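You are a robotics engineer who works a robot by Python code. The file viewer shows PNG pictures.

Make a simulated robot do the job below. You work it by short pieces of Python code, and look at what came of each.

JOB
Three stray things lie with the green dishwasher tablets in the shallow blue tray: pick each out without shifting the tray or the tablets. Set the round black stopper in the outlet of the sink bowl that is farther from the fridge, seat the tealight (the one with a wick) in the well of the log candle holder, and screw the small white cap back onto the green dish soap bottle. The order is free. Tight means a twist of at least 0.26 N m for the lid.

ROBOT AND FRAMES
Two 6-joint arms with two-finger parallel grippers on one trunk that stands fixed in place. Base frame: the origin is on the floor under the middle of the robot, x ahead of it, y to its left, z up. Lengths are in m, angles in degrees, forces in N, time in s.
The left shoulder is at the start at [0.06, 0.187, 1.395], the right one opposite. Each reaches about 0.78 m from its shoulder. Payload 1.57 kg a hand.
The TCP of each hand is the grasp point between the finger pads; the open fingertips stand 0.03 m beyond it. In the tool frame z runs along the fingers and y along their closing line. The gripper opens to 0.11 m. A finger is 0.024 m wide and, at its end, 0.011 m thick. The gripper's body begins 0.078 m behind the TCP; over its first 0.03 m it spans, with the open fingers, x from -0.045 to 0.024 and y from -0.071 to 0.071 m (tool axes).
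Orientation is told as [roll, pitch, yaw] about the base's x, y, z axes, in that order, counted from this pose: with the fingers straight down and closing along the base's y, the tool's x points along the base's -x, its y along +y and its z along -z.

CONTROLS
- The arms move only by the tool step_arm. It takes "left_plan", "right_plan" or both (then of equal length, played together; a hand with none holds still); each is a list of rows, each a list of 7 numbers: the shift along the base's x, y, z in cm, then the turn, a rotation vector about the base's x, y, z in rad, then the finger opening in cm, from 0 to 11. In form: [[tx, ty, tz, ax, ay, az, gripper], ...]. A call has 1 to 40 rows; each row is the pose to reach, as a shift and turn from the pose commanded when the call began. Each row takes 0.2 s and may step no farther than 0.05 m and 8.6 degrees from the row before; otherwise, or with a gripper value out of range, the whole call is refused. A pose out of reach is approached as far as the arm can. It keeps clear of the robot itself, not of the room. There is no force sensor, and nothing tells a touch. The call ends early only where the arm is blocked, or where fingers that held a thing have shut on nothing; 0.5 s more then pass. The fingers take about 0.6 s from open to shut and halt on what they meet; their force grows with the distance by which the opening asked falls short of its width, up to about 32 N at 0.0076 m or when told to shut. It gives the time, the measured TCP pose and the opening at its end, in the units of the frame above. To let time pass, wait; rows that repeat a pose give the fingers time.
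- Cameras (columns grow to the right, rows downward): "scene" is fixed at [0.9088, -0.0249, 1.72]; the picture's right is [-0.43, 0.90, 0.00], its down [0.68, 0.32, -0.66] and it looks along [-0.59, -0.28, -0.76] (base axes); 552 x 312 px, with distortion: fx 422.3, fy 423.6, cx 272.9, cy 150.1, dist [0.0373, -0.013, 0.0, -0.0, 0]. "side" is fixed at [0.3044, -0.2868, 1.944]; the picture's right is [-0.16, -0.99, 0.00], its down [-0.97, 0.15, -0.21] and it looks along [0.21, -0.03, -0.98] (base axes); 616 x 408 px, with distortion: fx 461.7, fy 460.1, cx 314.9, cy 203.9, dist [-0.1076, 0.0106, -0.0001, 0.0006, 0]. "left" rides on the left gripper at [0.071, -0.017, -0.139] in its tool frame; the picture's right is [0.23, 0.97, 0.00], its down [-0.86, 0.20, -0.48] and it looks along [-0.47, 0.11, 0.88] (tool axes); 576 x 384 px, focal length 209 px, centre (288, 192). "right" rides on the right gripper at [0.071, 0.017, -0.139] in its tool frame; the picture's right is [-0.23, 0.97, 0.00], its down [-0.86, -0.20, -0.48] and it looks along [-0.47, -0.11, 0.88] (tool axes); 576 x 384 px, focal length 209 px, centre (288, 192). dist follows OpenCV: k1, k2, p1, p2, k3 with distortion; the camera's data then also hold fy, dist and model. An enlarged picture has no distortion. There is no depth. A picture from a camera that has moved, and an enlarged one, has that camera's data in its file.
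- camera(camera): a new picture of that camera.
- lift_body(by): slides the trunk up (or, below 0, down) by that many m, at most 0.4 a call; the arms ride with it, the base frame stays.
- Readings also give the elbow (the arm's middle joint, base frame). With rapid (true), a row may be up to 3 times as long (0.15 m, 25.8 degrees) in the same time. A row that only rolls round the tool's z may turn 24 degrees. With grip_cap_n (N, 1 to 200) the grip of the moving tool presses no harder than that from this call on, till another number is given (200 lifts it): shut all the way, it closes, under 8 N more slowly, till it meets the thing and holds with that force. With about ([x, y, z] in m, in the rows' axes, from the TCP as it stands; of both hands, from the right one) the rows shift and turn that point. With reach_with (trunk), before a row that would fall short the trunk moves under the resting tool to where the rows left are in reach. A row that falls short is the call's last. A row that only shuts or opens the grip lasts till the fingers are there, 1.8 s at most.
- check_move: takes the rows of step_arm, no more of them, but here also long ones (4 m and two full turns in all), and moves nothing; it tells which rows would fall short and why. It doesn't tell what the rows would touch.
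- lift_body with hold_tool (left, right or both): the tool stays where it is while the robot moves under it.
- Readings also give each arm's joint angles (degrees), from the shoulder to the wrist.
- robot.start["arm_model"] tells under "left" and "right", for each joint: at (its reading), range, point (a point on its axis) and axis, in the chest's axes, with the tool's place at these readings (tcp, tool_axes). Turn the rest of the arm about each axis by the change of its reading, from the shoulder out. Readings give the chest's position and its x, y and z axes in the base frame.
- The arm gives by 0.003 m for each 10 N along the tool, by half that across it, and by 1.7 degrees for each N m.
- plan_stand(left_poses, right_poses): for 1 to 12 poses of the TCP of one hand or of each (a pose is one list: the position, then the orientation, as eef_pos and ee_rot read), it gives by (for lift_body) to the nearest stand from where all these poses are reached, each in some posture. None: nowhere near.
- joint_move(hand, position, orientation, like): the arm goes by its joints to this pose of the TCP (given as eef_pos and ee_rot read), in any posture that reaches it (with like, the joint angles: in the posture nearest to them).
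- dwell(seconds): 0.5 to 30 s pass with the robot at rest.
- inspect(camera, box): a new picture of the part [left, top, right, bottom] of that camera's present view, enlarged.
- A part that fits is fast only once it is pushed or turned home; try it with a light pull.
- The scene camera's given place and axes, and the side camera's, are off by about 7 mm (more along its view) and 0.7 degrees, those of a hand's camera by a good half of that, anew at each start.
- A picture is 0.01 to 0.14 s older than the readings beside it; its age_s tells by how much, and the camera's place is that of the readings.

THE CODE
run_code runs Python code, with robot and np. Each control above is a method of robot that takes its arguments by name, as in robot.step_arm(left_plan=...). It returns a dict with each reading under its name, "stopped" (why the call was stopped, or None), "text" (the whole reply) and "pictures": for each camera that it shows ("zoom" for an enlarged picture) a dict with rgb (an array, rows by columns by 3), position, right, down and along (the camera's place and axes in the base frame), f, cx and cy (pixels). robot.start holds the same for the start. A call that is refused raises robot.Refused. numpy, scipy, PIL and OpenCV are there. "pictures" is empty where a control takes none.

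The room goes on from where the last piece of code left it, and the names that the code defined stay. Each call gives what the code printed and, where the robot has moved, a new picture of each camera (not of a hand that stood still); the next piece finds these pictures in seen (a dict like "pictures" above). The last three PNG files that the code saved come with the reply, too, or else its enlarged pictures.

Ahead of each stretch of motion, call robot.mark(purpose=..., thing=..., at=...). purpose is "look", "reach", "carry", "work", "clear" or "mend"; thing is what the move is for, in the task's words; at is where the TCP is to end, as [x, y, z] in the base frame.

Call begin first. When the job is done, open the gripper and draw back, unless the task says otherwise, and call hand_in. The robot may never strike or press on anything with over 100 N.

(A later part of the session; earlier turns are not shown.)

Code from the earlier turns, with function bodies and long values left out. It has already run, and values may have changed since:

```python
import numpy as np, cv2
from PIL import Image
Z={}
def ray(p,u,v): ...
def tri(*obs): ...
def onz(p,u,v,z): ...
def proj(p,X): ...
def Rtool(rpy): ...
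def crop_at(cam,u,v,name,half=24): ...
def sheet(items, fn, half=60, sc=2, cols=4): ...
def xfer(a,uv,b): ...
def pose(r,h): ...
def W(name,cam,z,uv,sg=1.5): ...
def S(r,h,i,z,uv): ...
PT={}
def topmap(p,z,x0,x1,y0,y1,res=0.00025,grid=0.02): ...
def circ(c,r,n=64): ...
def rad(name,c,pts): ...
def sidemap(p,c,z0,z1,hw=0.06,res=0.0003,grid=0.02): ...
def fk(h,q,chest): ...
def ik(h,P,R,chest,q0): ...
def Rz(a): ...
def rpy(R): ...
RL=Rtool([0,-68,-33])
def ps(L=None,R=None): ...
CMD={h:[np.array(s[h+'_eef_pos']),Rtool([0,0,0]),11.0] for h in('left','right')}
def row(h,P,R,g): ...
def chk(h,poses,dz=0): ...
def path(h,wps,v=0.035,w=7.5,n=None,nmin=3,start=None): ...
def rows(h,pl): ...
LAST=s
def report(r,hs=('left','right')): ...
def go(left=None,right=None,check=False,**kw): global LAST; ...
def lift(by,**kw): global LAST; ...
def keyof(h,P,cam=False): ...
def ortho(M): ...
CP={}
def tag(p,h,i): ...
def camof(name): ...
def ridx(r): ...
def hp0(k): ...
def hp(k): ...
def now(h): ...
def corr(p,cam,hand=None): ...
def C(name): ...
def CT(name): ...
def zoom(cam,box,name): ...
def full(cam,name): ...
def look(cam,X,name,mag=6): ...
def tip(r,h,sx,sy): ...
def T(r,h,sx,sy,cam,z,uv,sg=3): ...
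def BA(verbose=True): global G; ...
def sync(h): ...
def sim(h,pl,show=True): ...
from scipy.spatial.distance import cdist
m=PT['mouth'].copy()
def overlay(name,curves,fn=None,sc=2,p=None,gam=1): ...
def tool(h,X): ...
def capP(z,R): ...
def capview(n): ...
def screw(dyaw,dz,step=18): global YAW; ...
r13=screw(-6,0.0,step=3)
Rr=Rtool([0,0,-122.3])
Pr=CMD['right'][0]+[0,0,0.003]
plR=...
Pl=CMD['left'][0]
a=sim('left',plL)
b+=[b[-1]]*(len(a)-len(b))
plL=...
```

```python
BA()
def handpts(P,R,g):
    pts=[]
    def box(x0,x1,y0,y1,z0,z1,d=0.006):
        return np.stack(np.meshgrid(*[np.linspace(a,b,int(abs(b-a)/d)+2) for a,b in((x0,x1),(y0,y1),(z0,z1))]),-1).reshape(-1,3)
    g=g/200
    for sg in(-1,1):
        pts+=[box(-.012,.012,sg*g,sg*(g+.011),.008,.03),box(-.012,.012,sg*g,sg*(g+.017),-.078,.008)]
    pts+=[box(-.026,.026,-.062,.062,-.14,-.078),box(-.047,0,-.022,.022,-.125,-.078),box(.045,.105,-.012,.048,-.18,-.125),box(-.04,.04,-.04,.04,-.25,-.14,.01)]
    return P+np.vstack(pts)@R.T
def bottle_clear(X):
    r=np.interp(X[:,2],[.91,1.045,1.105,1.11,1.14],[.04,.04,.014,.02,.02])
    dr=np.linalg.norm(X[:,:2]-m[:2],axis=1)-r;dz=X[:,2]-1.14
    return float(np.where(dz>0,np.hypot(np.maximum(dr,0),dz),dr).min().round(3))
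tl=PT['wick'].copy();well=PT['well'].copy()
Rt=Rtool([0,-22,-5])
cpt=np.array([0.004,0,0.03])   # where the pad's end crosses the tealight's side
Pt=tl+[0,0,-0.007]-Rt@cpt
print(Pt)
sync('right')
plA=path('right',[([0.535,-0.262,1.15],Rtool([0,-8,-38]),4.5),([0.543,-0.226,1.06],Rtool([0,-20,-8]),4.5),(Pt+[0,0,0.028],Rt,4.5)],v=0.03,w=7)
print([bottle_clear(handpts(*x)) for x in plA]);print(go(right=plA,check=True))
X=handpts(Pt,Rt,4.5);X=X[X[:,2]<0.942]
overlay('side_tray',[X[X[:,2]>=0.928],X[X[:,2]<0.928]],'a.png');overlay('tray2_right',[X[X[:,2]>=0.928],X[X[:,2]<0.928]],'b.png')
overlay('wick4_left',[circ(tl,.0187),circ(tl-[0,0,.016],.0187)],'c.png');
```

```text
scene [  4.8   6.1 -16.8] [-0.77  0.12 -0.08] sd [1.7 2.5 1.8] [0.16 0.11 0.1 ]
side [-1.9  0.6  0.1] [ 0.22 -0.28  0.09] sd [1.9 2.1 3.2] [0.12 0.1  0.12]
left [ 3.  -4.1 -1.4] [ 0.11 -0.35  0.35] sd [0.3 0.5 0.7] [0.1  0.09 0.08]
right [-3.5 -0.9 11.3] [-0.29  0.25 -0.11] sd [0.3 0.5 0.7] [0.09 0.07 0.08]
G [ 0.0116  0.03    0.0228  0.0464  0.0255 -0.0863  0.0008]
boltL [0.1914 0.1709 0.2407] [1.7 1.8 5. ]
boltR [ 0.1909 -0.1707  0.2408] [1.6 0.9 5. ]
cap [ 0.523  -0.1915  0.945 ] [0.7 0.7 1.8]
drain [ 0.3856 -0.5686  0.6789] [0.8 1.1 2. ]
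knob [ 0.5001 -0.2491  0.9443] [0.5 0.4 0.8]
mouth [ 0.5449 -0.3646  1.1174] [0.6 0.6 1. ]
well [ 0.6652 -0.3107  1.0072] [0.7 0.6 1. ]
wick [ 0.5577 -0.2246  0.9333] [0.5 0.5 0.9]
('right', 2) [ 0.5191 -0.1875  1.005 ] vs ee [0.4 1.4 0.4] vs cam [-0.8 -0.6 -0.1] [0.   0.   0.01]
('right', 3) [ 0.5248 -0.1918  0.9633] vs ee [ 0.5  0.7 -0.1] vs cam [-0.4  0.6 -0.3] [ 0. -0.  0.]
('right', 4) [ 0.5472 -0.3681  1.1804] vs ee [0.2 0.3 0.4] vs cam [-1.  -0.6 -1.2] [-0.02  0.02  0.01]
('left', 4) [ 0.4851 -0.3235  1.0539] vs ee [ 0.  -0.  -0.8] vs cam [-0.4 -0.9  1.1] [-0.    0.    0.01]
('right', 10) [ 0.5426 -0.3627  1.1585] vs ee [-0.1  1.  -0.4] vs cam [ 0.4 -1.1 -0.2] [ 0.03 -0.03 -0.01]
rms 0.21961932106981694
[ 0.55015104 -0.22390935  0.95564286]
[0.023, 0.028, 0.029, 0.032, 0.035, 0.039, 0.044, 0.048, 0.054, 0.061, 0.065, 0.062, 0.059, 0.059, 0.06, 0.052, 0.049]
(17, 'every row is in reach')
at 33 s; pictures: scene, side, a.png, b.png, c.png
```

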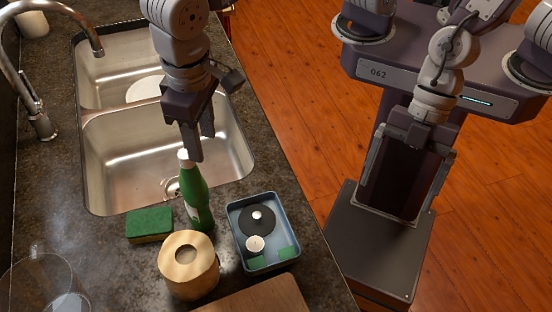

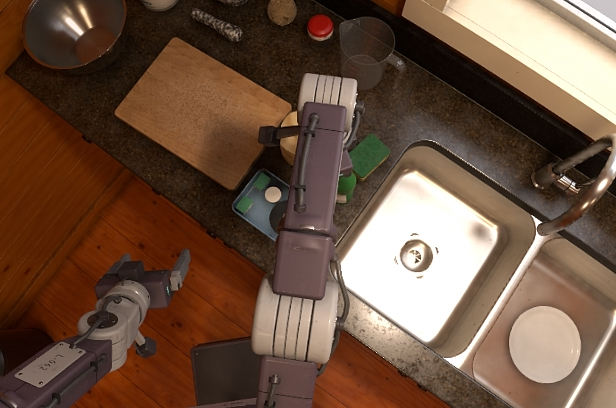

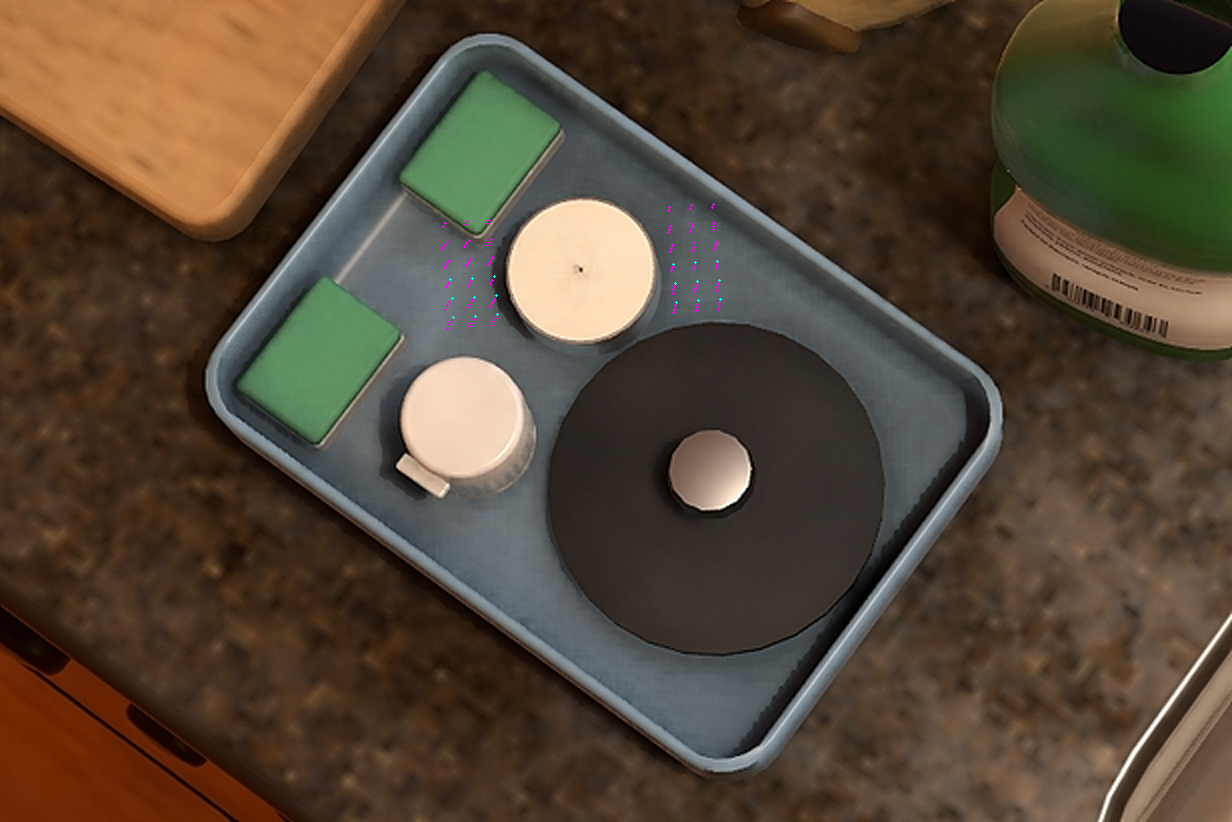

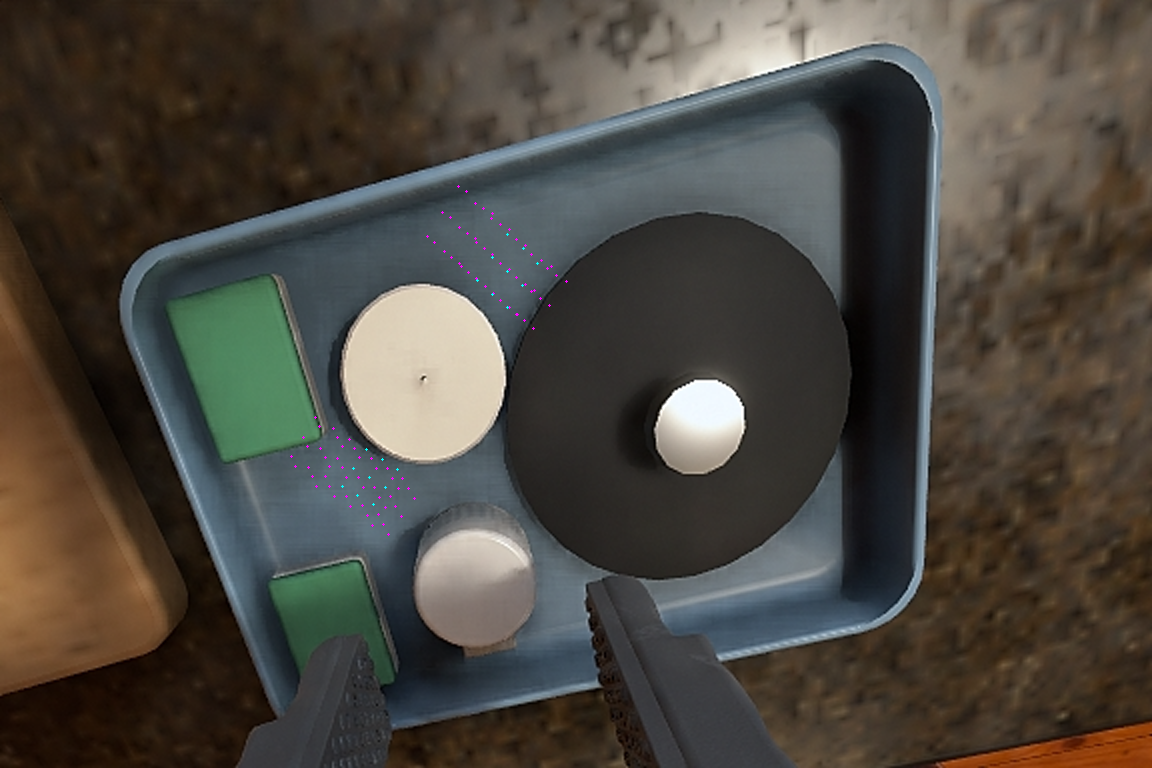

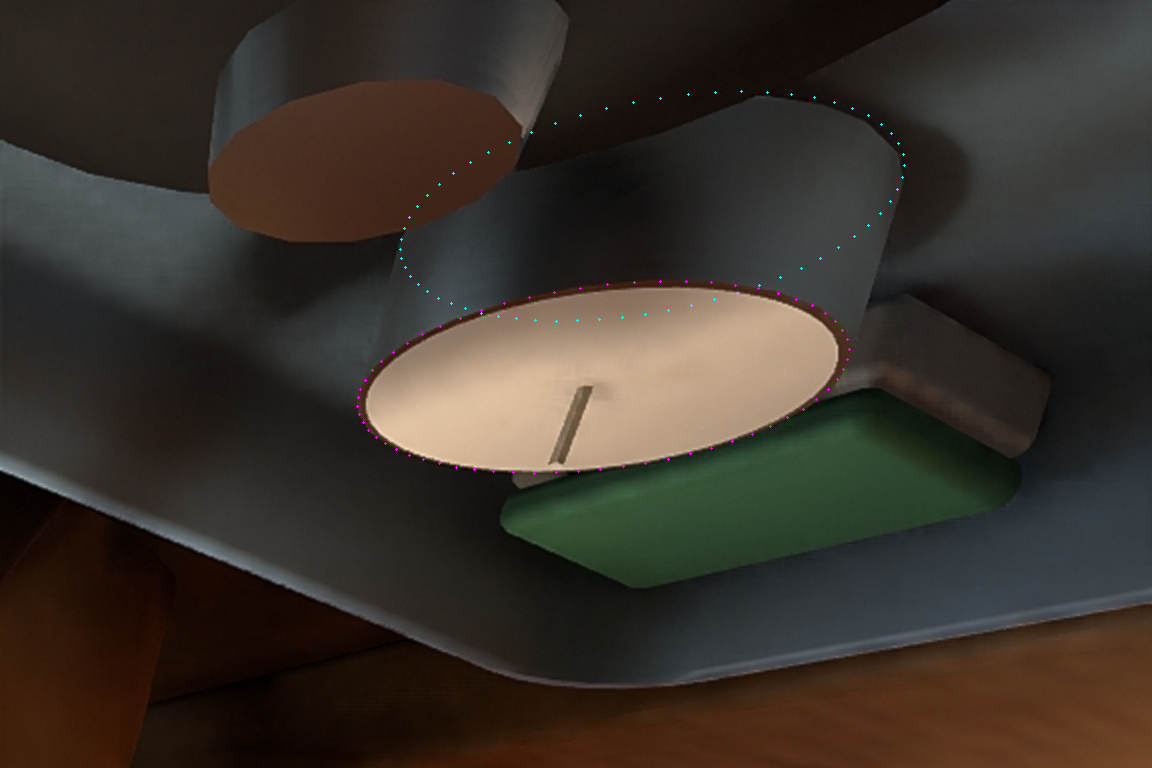

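```python
print('tablet corner',tri((C('wick4_left'),439,199),(C('side_tray'),239.5,116),(C('tray2_right'),160,219)))
print('rim corner',tri((C('side_tray'),245,20),(C('tray2_right'),68,134)))
Rt=Rtool([0,-22,-8]);Pt=tl+[0,0,-0.007]-Rt@cpt
plA=path('right',[([0.535,-0.262,1.15],Rtool([0,-10,-40]),4.4),([Pt[0]-.002,Pt[1]-.001,1.06],Rtool([0,-22,-10]),4.4),(Pt+[0,0,0.022],Rt,4.4)],v=0.03,w=7)
print(min(bottle_clear(handpts(*x)) for x in plA))
robot.mark(purpose='reach',thing='tealight',at=[float(x) for x in Pt])
r15=go(right=plA)
look('right',tl,'t15_right',3);overlay('t15_right',[circ(tl,.0187),circ(tl-[0,0,.016],.0187)],'a.png')
look('scene',tl+[0,0,.01],'t15_scene');overlay('t15_scene',[circ(tl,.0187),np.array([tip(r15,'right',a,b) for a in(-1,1) for b in(-1,1)])],'b.png',gam=.7)
look('left',tl+[0,0,.01],'t15_left');overlay('t15_left',[circ(tl,.0187),np.array([tip(r15,'right',a,b) for a in(-1,1) for b in(-1,1)])],'c.png',gam=.7)
print(now('right')[0]-Pt)
```

```text
tablet corner (array([ 0.5721, -0.1995,  0.9282]), [0.0003, 0.001, 0.0007])
rim corner (array([ 0.6211, -0.2098,  0.9308]), [0.0, 0.0])
0.023
left [0.4184 0.0017 1.1116] [0.5, -30.3, -4.3] gap 0.1024 err mm [-1.6  1.7  1.6] deg [ 0.41 -0.33 -0.05] q [-37.2, 22.1, 0.0, 127.5, -75.5, 16.8, 104.1]
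right [ 0.5513 -0.2236  0.9786] [0.1, -21.6, -8.0] gap 0.0441 err mm [ 1.1 -0.1  1. ] deg [0.15 0.38 0.04] q [3.4, 54.3, 0.0, 97.2, -13.9, 7.0, 18.1]
t 37.7 stopped None chest [0.0023, -0.001, 1.2694]
[0.001189  0.0001794 0.022643 ]
at 38 s; pictures: scene, right, side, a.png, b.png, c.png
```

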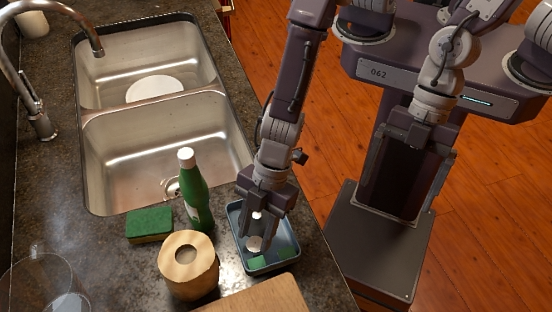

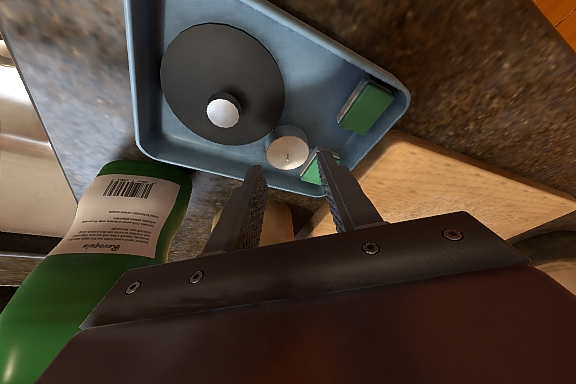

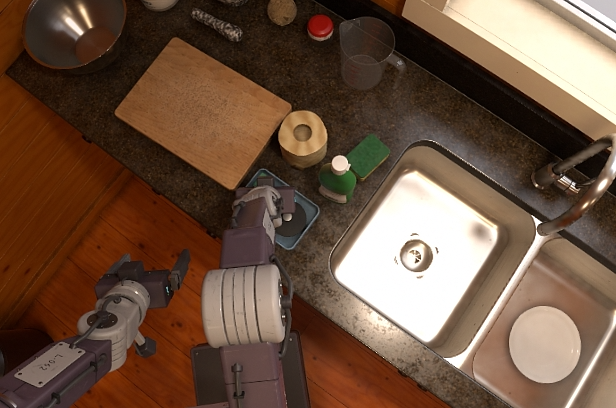

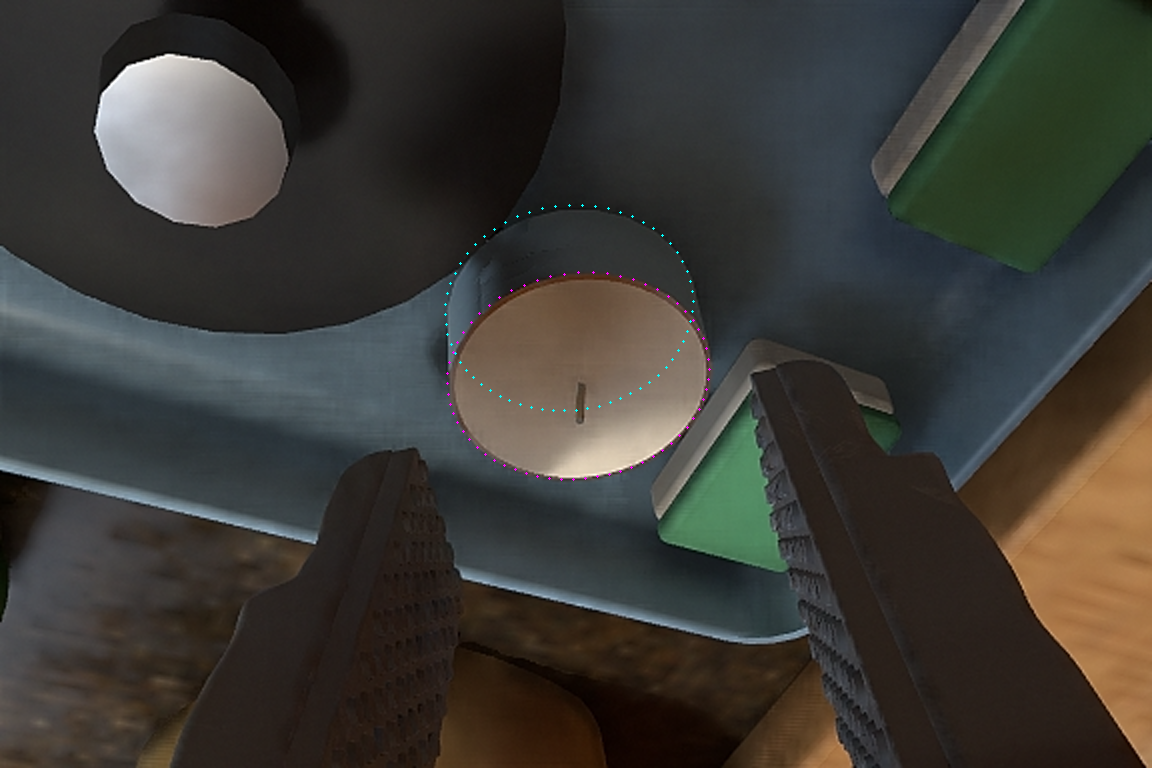

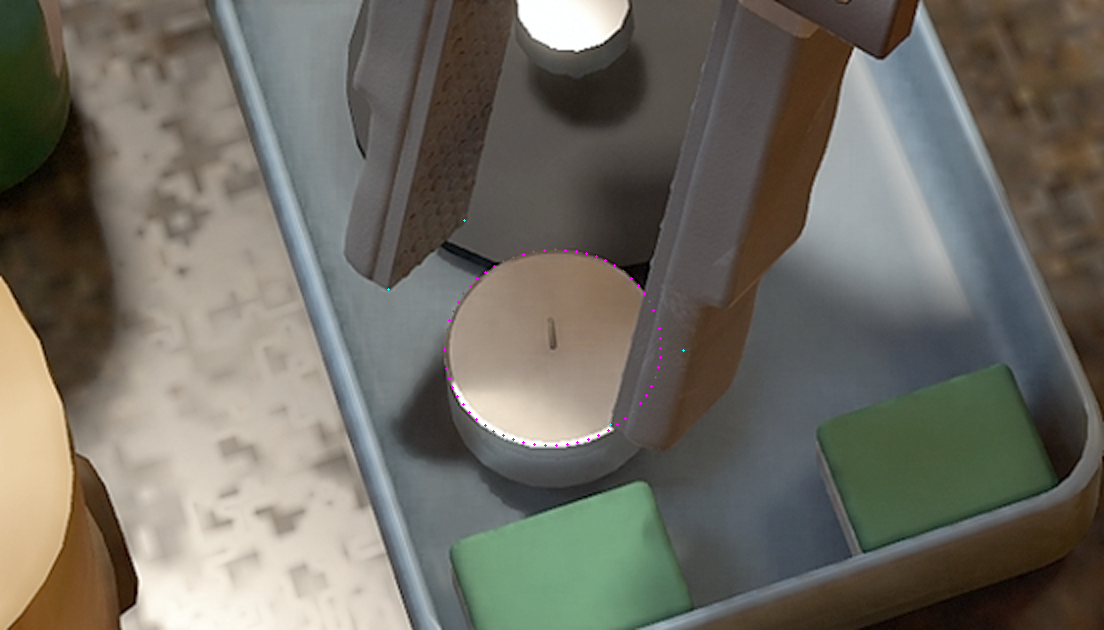

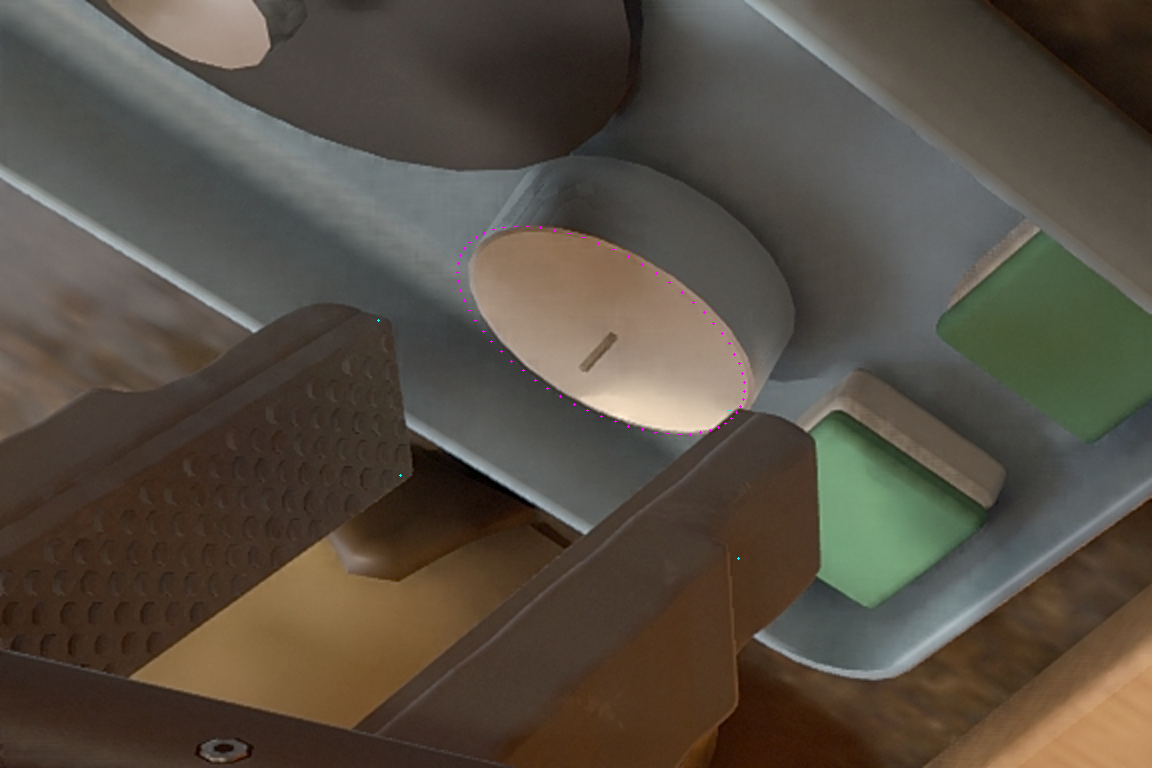

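```python
Pg=Pt+[-0.001,0,-0.0003]
pl=path('right',[(Pg,Rt,4.4)],v=0.009)
r16=go(right=pl+[(Pg,Rt,0.0)],grip_cap_n=14)
def tlview(n,c):
    tips=np.array([tip(LAST,'right',a,b) for a in(-1,1) for b in(-1,1)])
    look('right',c,f't{n}_right',3);overlay(f't{n}_right',[circ(c,.0187),circ(c-[0,0,.016],.0187)],'a.png')
    look('scene',c,f't{n}_scene');overlay(f't{n}_scene',[circ(c,.0187),tips],'b.png',gam=.7)
    look('left',c,f't{n}_left');overlay(f't{n}_left',[circ(c,.0187),tips],'c.png',gam=.7)
tlview(16,tl);print(now('right')[0]-Pt)
```

```text
left [4.1820e-01 9.0000e-04 1.1124e+00] [0.3, -30.3, -4.3] gap 0.1024 err mm [-1.8  0.9  2.4] deg [ 0.24 -0.32 -0.15] q [-37.1, 22.2, 0.0, 127.5, -75.5, 16.7, 104.0]
right [ 0.5501 -0.2234  0.9576] [0.0, -21.9, -8.0] gap 0.0366 err mm [0.9 0.1 2.3] deg [0.01 0.1  0.  ] q [3.3, 57.8, 0.0, 96.0, -22.2, 4.6, 26.4]
t 40.0 stopped None chest [0.0005, -0.0006, 1.2697]
[0.0001693  0.00042417 0.0011592 ]
at 40 s; pictures: scene, right, side, a.png, b.png, c.png
```

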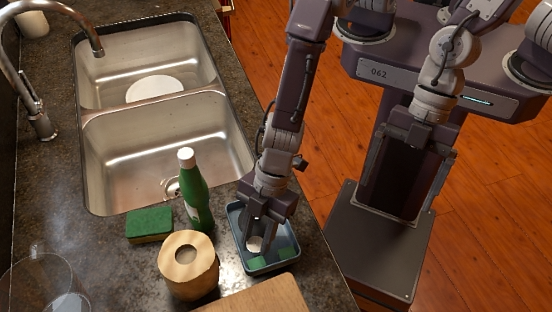

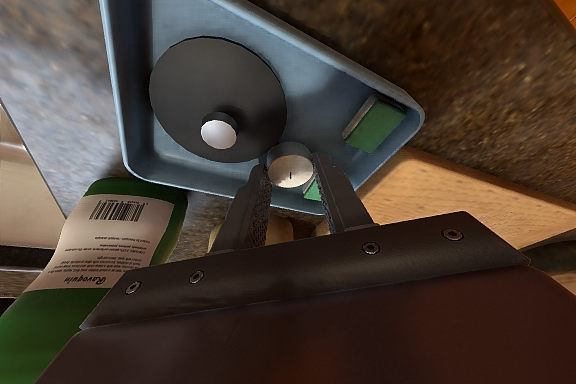

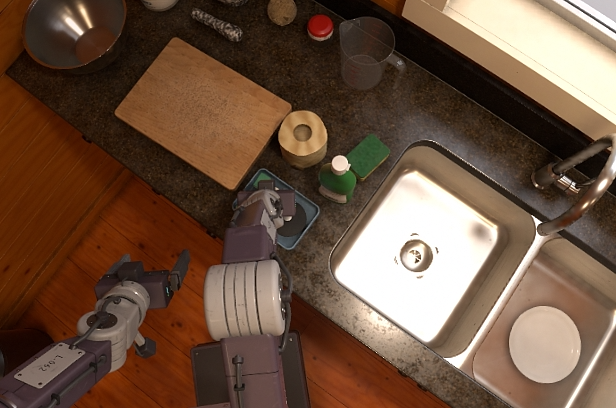

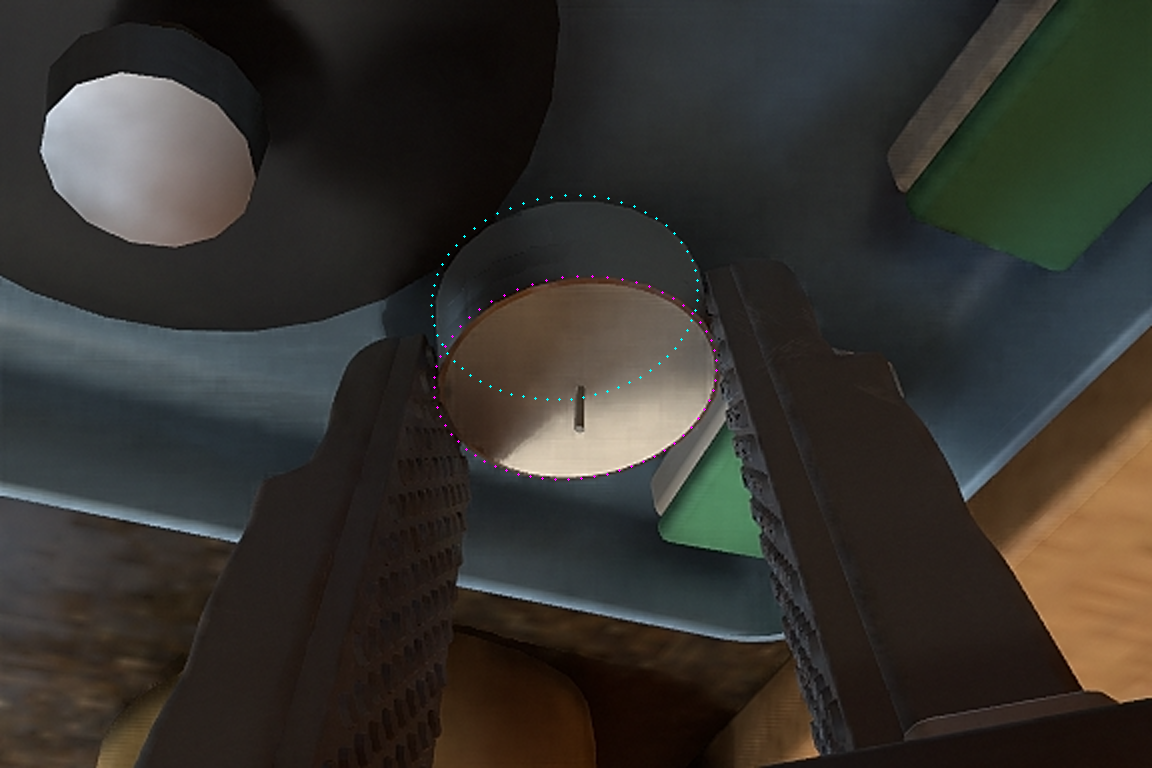

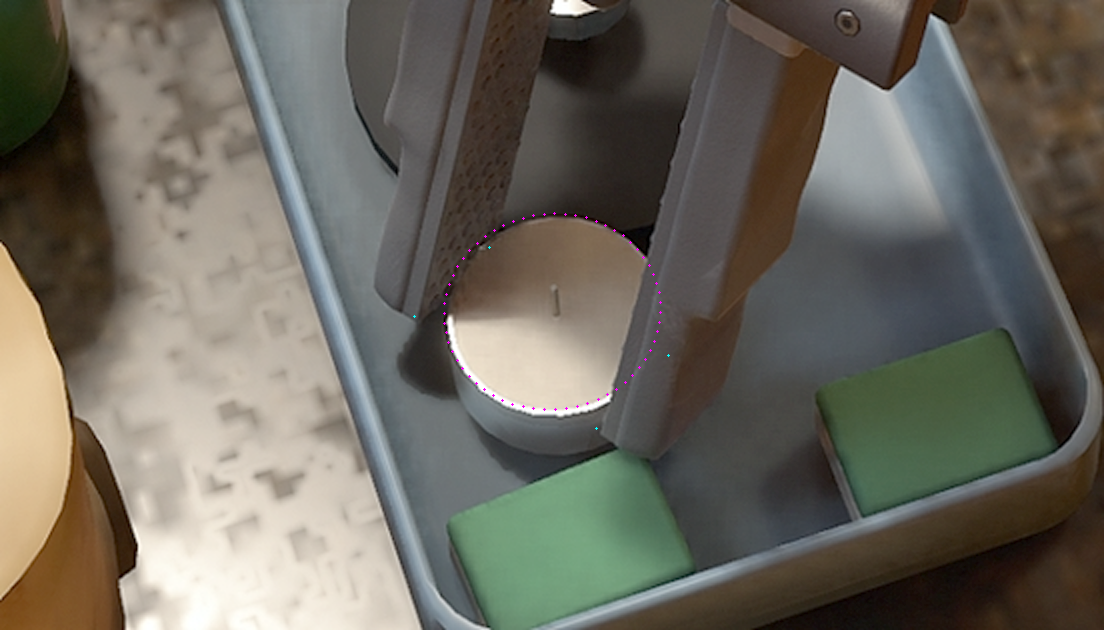

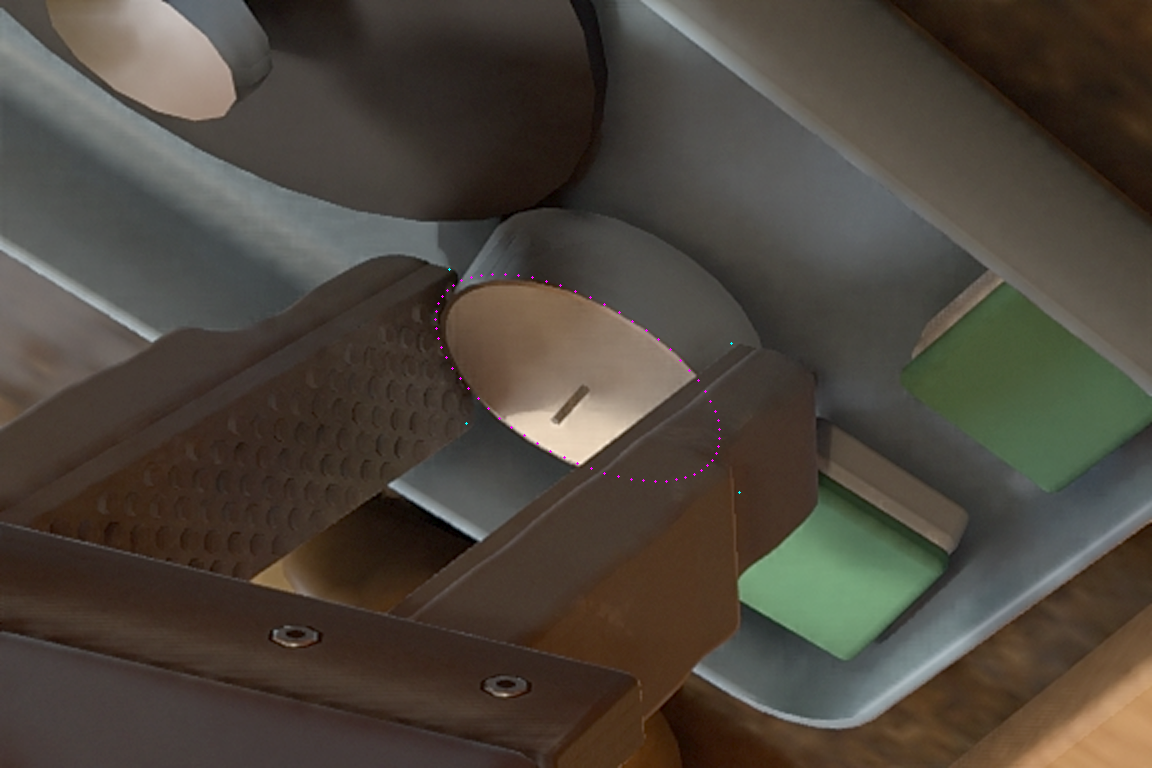

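```python
P,R=now('right');tt=R.T@(tl-P);tn=R.T@np.array([0,0,1.]);print(tt,tn)
Rw=Rtool([0,-22,-4])
def tlP(h): return well+[0,0,0.016+h]-Rw@tt   # h: height of the tealight's bottom over the log's top
P0=CMD['right'][0].copy();Pw=tlP(0.007);print(Pw)
plB=path('right',[(P0+[0,0,0.04],Rt,0),(P0+[0.04,-0.006,0.112],Rw,0),(tlP(0.032)+[-0.012,0.035,0],Rw,0),(tlP(0.022),Rw,0),(Pw,Rw,0)],v=0.024)
print([bottle_clear(handpts(p,r,3.7)) for p,r,g in plB],bottle_clear(handpts(tlP(-0.006),Rw,4.6)))
print([(float(round(np.linalg.norm((p+r@tt-well)[:2]),3)),float(round((p+r@tt-well)[2]-.016,3))) for p,r,g in plB])
a=sim('right',plB);print(go(right=plB,check=True))
```

```text
[ 0.00187881 -0.00044358  0.02454643] [-3.73310646e-01 -2.72713485e-04 -9.27706358e-01]
[ 0.65784429 -0.30975198  1.05361952]
[0.041, 0.047, 0.056, 0.061, 0.059, 0.058, 0.056, 0.049, 0.039, 0.034, 0.03, 0.03, 0.026, 0.024] 0.018
[(0.138, -0.086), (0.138, -0.07), (0.138, -0.05), (0.135, -0.028), (0.126, -0.006), (0.115, 0.011), (0.105, 0.021), (0.088, 0.026), (0.067, 0.03), (0.045, 0.032), (0.024, 0.031), (0.002, 0.024), (0.0, 0.013), (0.0, 0.007)]
[ 0.549 -0.224  0.961] [  3.  57.   0.  96. -20.   5.  24.] 0.0
[ 0.549 -0.224  0.977] [  3.  55.   0.  97. -15.   6.  19.] 0.0
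[ 0.549 -0.224  0.997] [  4.  52.   0.  98. -11.   9.  15.] 0.0
[ 0.554 -0.224  1.018] [ 4. 49.  0. 97. -5. 12.  8.] 0.0
[ 0.564 -0.225  1.04 ] [ 4. 47.  0. 94. -2. 17.  4.] 0.0
[ 0.577 -0.227  1.058] [ 4. 47.  0. 90. -0. 22.  1.] 0.0
[ 0.59  -0.23   1.068] [ 5. 48.  0. 85.  1. 26. -1.] 0.0
[ 0.607 -0.238  1.073] [ 6. 50.  0. 78.  1. 30. -3.] 0.0
[ 0.625 -0.252  1.076] [ 7. 54.  0. 70.  2. 35. -5.] 0.0
[ 0.641 -0.268  1.078] [ 9. 58.  0. 61.  3. 40. -7.] 0.0
[ 0.651 -0.287  1.078] [11. 62.  0. 53.  4. 44. -9.] 0.0
[ 0.657 -0.308  1.071] [ 13.  66.   0.  46.   5.  47. -11.] 0.0
[ 0.658 -0.31   1.06 ] [ 13.  67.   0.  46.   5.  46. -12.] 0.0
[ 0.658 -0.31   1.054] [ 13.  68.   0.  46.   5.  45. -12.] 0.0
(14, 'every row is in reach')
at 40 s; pictures: scene, side
```

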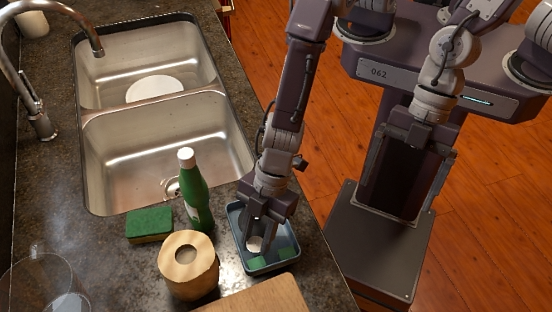

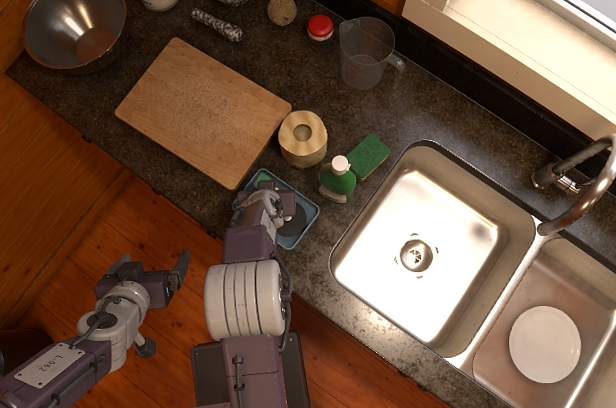

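```python
Rw=Rtool([0,-22,-1]);Pw=tlP(0.007)
plB=path('right',[(P0+[0,0,0.04],Rtool([0,-22,-6]),0),(P0+[0.04,-0.006,0.112],Rw,0),(tlP(0.032)+[-0.012,0.035,0],Rw,0),(tlP(0.022),Rw,0),(Pw,Rw,0)],v=0.022)
print(min(bottle_clear(handpts(p,r,3.7)) for p,r,g in plB),bottle_clear(handpts(tlP(-0.006),Rw,4.6)))
robot.mark(purpose='carry',thing='tealight',at=[float(x) for x in tlP(-0.006)])
r17=go(right=plB)
def wview(n):
    c=tool('right',tt);tips=np.array([tip(LAST,'right',a,b) for a in(-1,1) for b in(-1,1)])
    cs=[circ(c,.0187),circ(c-[0,0,.016],.0187),circ(well,.0206),tips]
    look('right',well+[0,0,.01],f'w{n}_right',4);overlay(f'w{n}_right',cs,'a.png',gam=.7)
    look('scene',well+[0,0,.01],f'w{n}_scene');overlay(f'w{n}_scene',cs,'b.png',gam=.7)
    look('left',well+[0,0,.01],f'w{n}_left');overlay(f'w{n}_left',cs,'c.png',gam=.7)
    print('bottom-well',(c-[0,0,.016]-well).round(4),'lowest tip',tips[:,2].min()-well[2])
wview(17)
```

```text
0.025 0.017
left [4.1760e-01 5.0000e-04 1.1113e+00] [0.4, -30.2, -4.3] gap 0.1024 err mm [-2.4  0.5  1.3] deg [ 0.33 -0.22 -0.1 ] q [-37.3, 22.1, 0.0, 127.5, -75.5, 16.8, 104.2]
right [ 0.6596 -0.3118  1.0522] [-0.1, -22.0, -0.9] gap 0.0366 err mm [ 1.8 -1.7 -1.4] deg [-0.09  0.    0.06] q [13.4, 67.6, 0.0, 45.8, 6.4, 45.0, -16.2]
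t 43.4 stopped None chest [0.0024, 0.0008, 1.2702]
bottom-well [ 0.0018 -0.0017  0.0056] lowest tip 0.012863406422957357
at 43 s; pictures: scene, right, side, a.png, b.png, c.png
```

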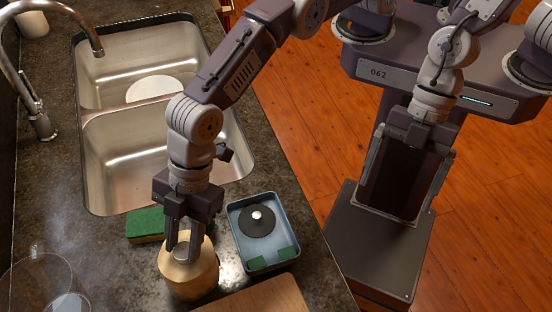

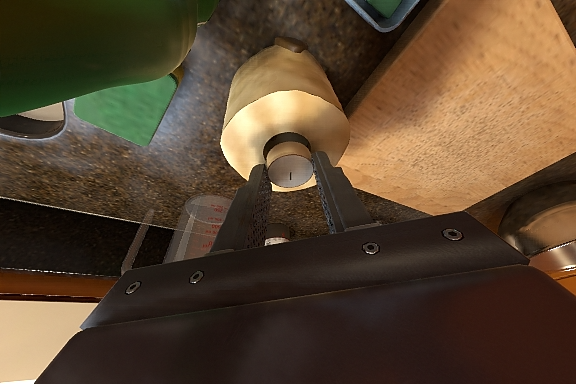

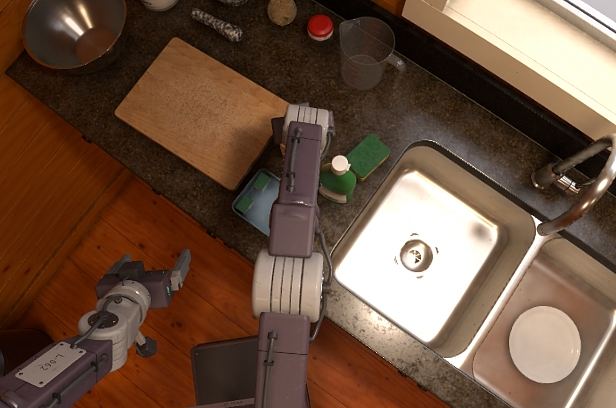

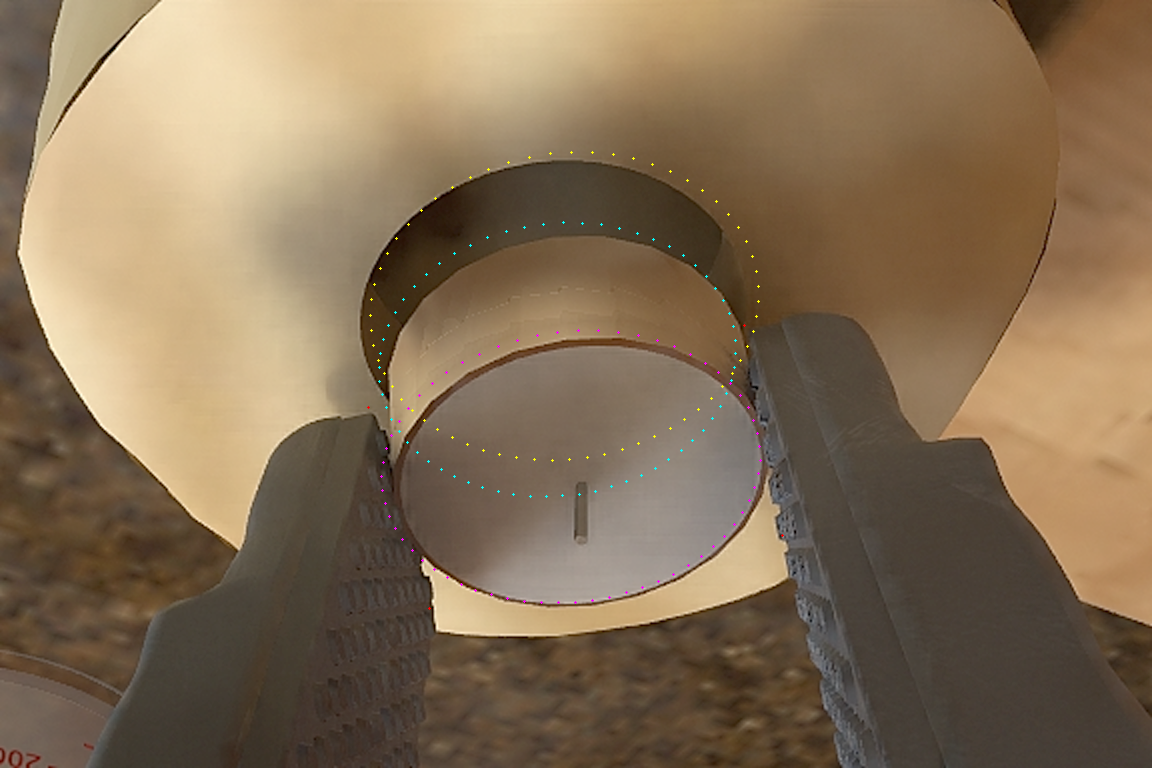

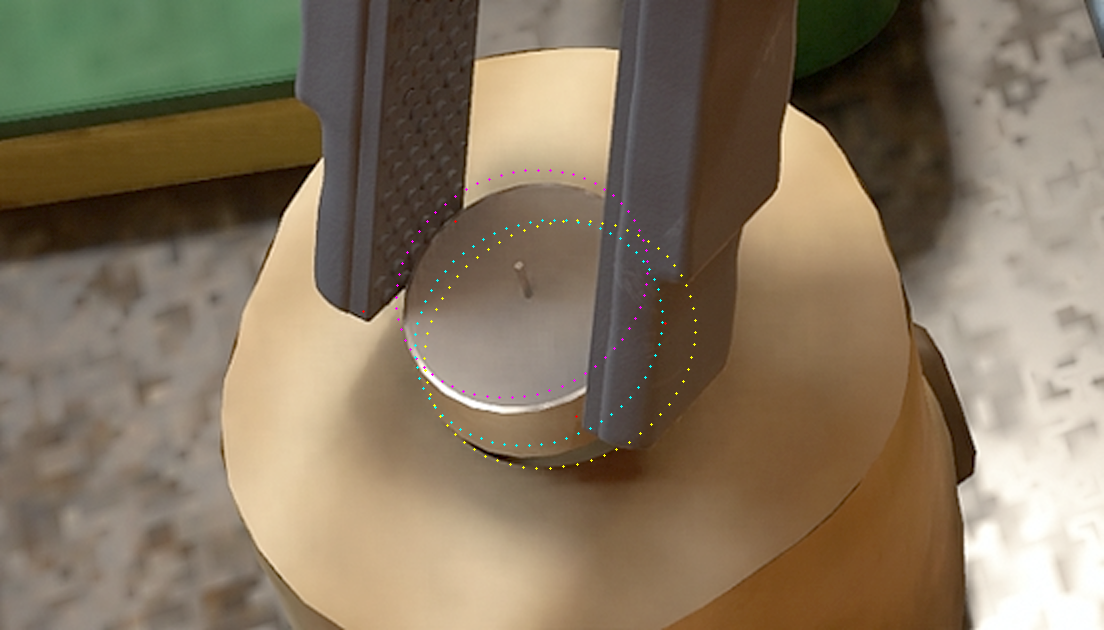

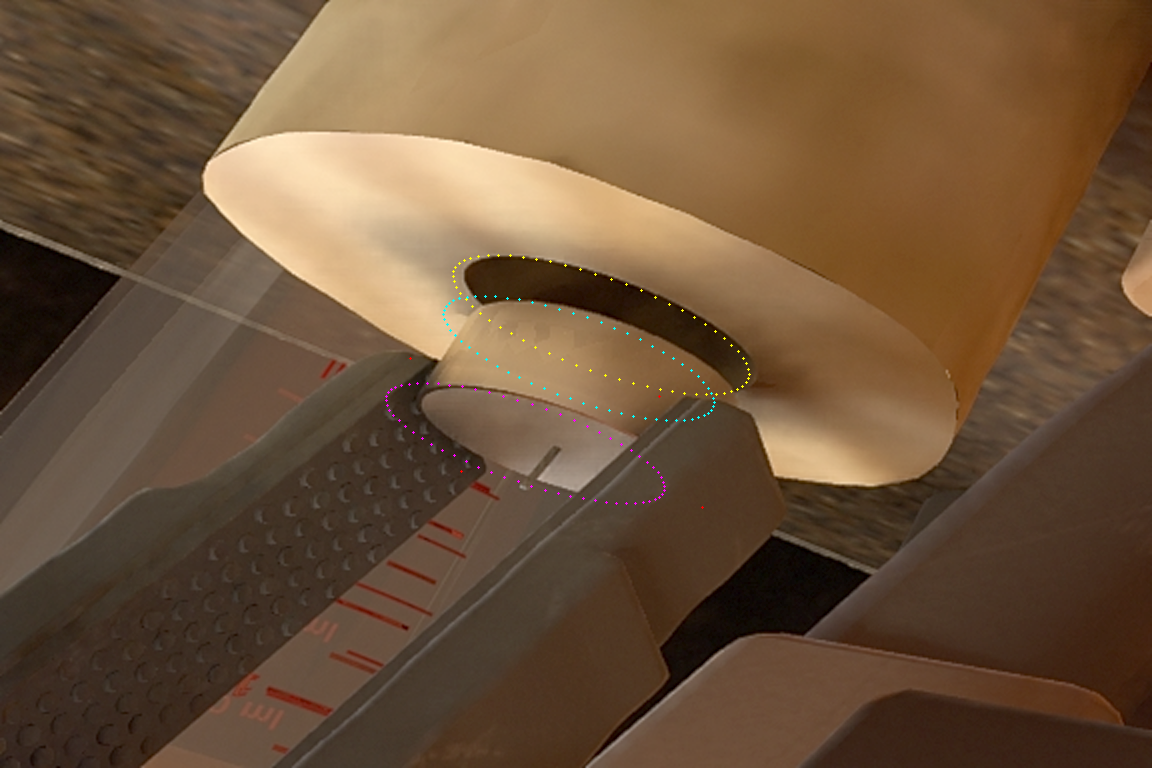

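```python
def Jac(name,X):
    p=C(name);return np.array([(proj(p,X+e*1e-3)-proj(p,X))*2 for e in np.eye(3)]).T
c=tool('right',tt)-[0,0,.016]
A=np.vstack([Jac('w17_right',c),Jac('w17_scene',c),Jac('w17_left',c)]);b=np.array([18,2,6.5,12,22,4.])
d=np.linalg.lstsq(A,b,rcond=None)[0];print(d,A@d-b);off=c+d/1000-well;print(off)
```

```text
[ 1.36804269  1.89871242 -0.57492082] [ 1.90741386 -0.3049443  -0.30494537  2.12390226 -3.37277182 -0.87662287]
[0.00403056 0.00042484 0.00487646]
at 43 s; pictures: none, as the robot has not moved
```

```python
r18=go(right=path('right',[(CMD['right'][0]+[-0.0032,-0.0002,-0.0042],Rw,0)],n=2))
full('right','full_right');full('left','full_left')
wview(18)
```

```text
left [4.1770e-01 6.0000e-04 1.1112e+00] [0.4, -30.2, -4.3] gap 0.1024 err mm [-2.3  0.6  1.2] deg [ 0.33 -0.22 -0.1 ] q [-37.3, 22.1, 0.0, 127.5, -75.5, 16.8, 104.2]
right [ 0.6572 -0.3117  1.0495] [-0.1, -22.0, -0.8] gap 0.0366 err mm [ 2.6 -1.4  0.1] deg [-0.09  0.    0.16] q [13.5, 67.2, 0.0, 47.6, 6.6, 43.8, -16.5]
t 44.3 stopped None chest [0.0024, 0.0008, 1.2702]
bottom-well [-0.0001 -0.0012  0.0025] lowest tip 0.00982752941081455
at 44 s; pictures: scene, right, side, a.png, b.png, c.png
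```

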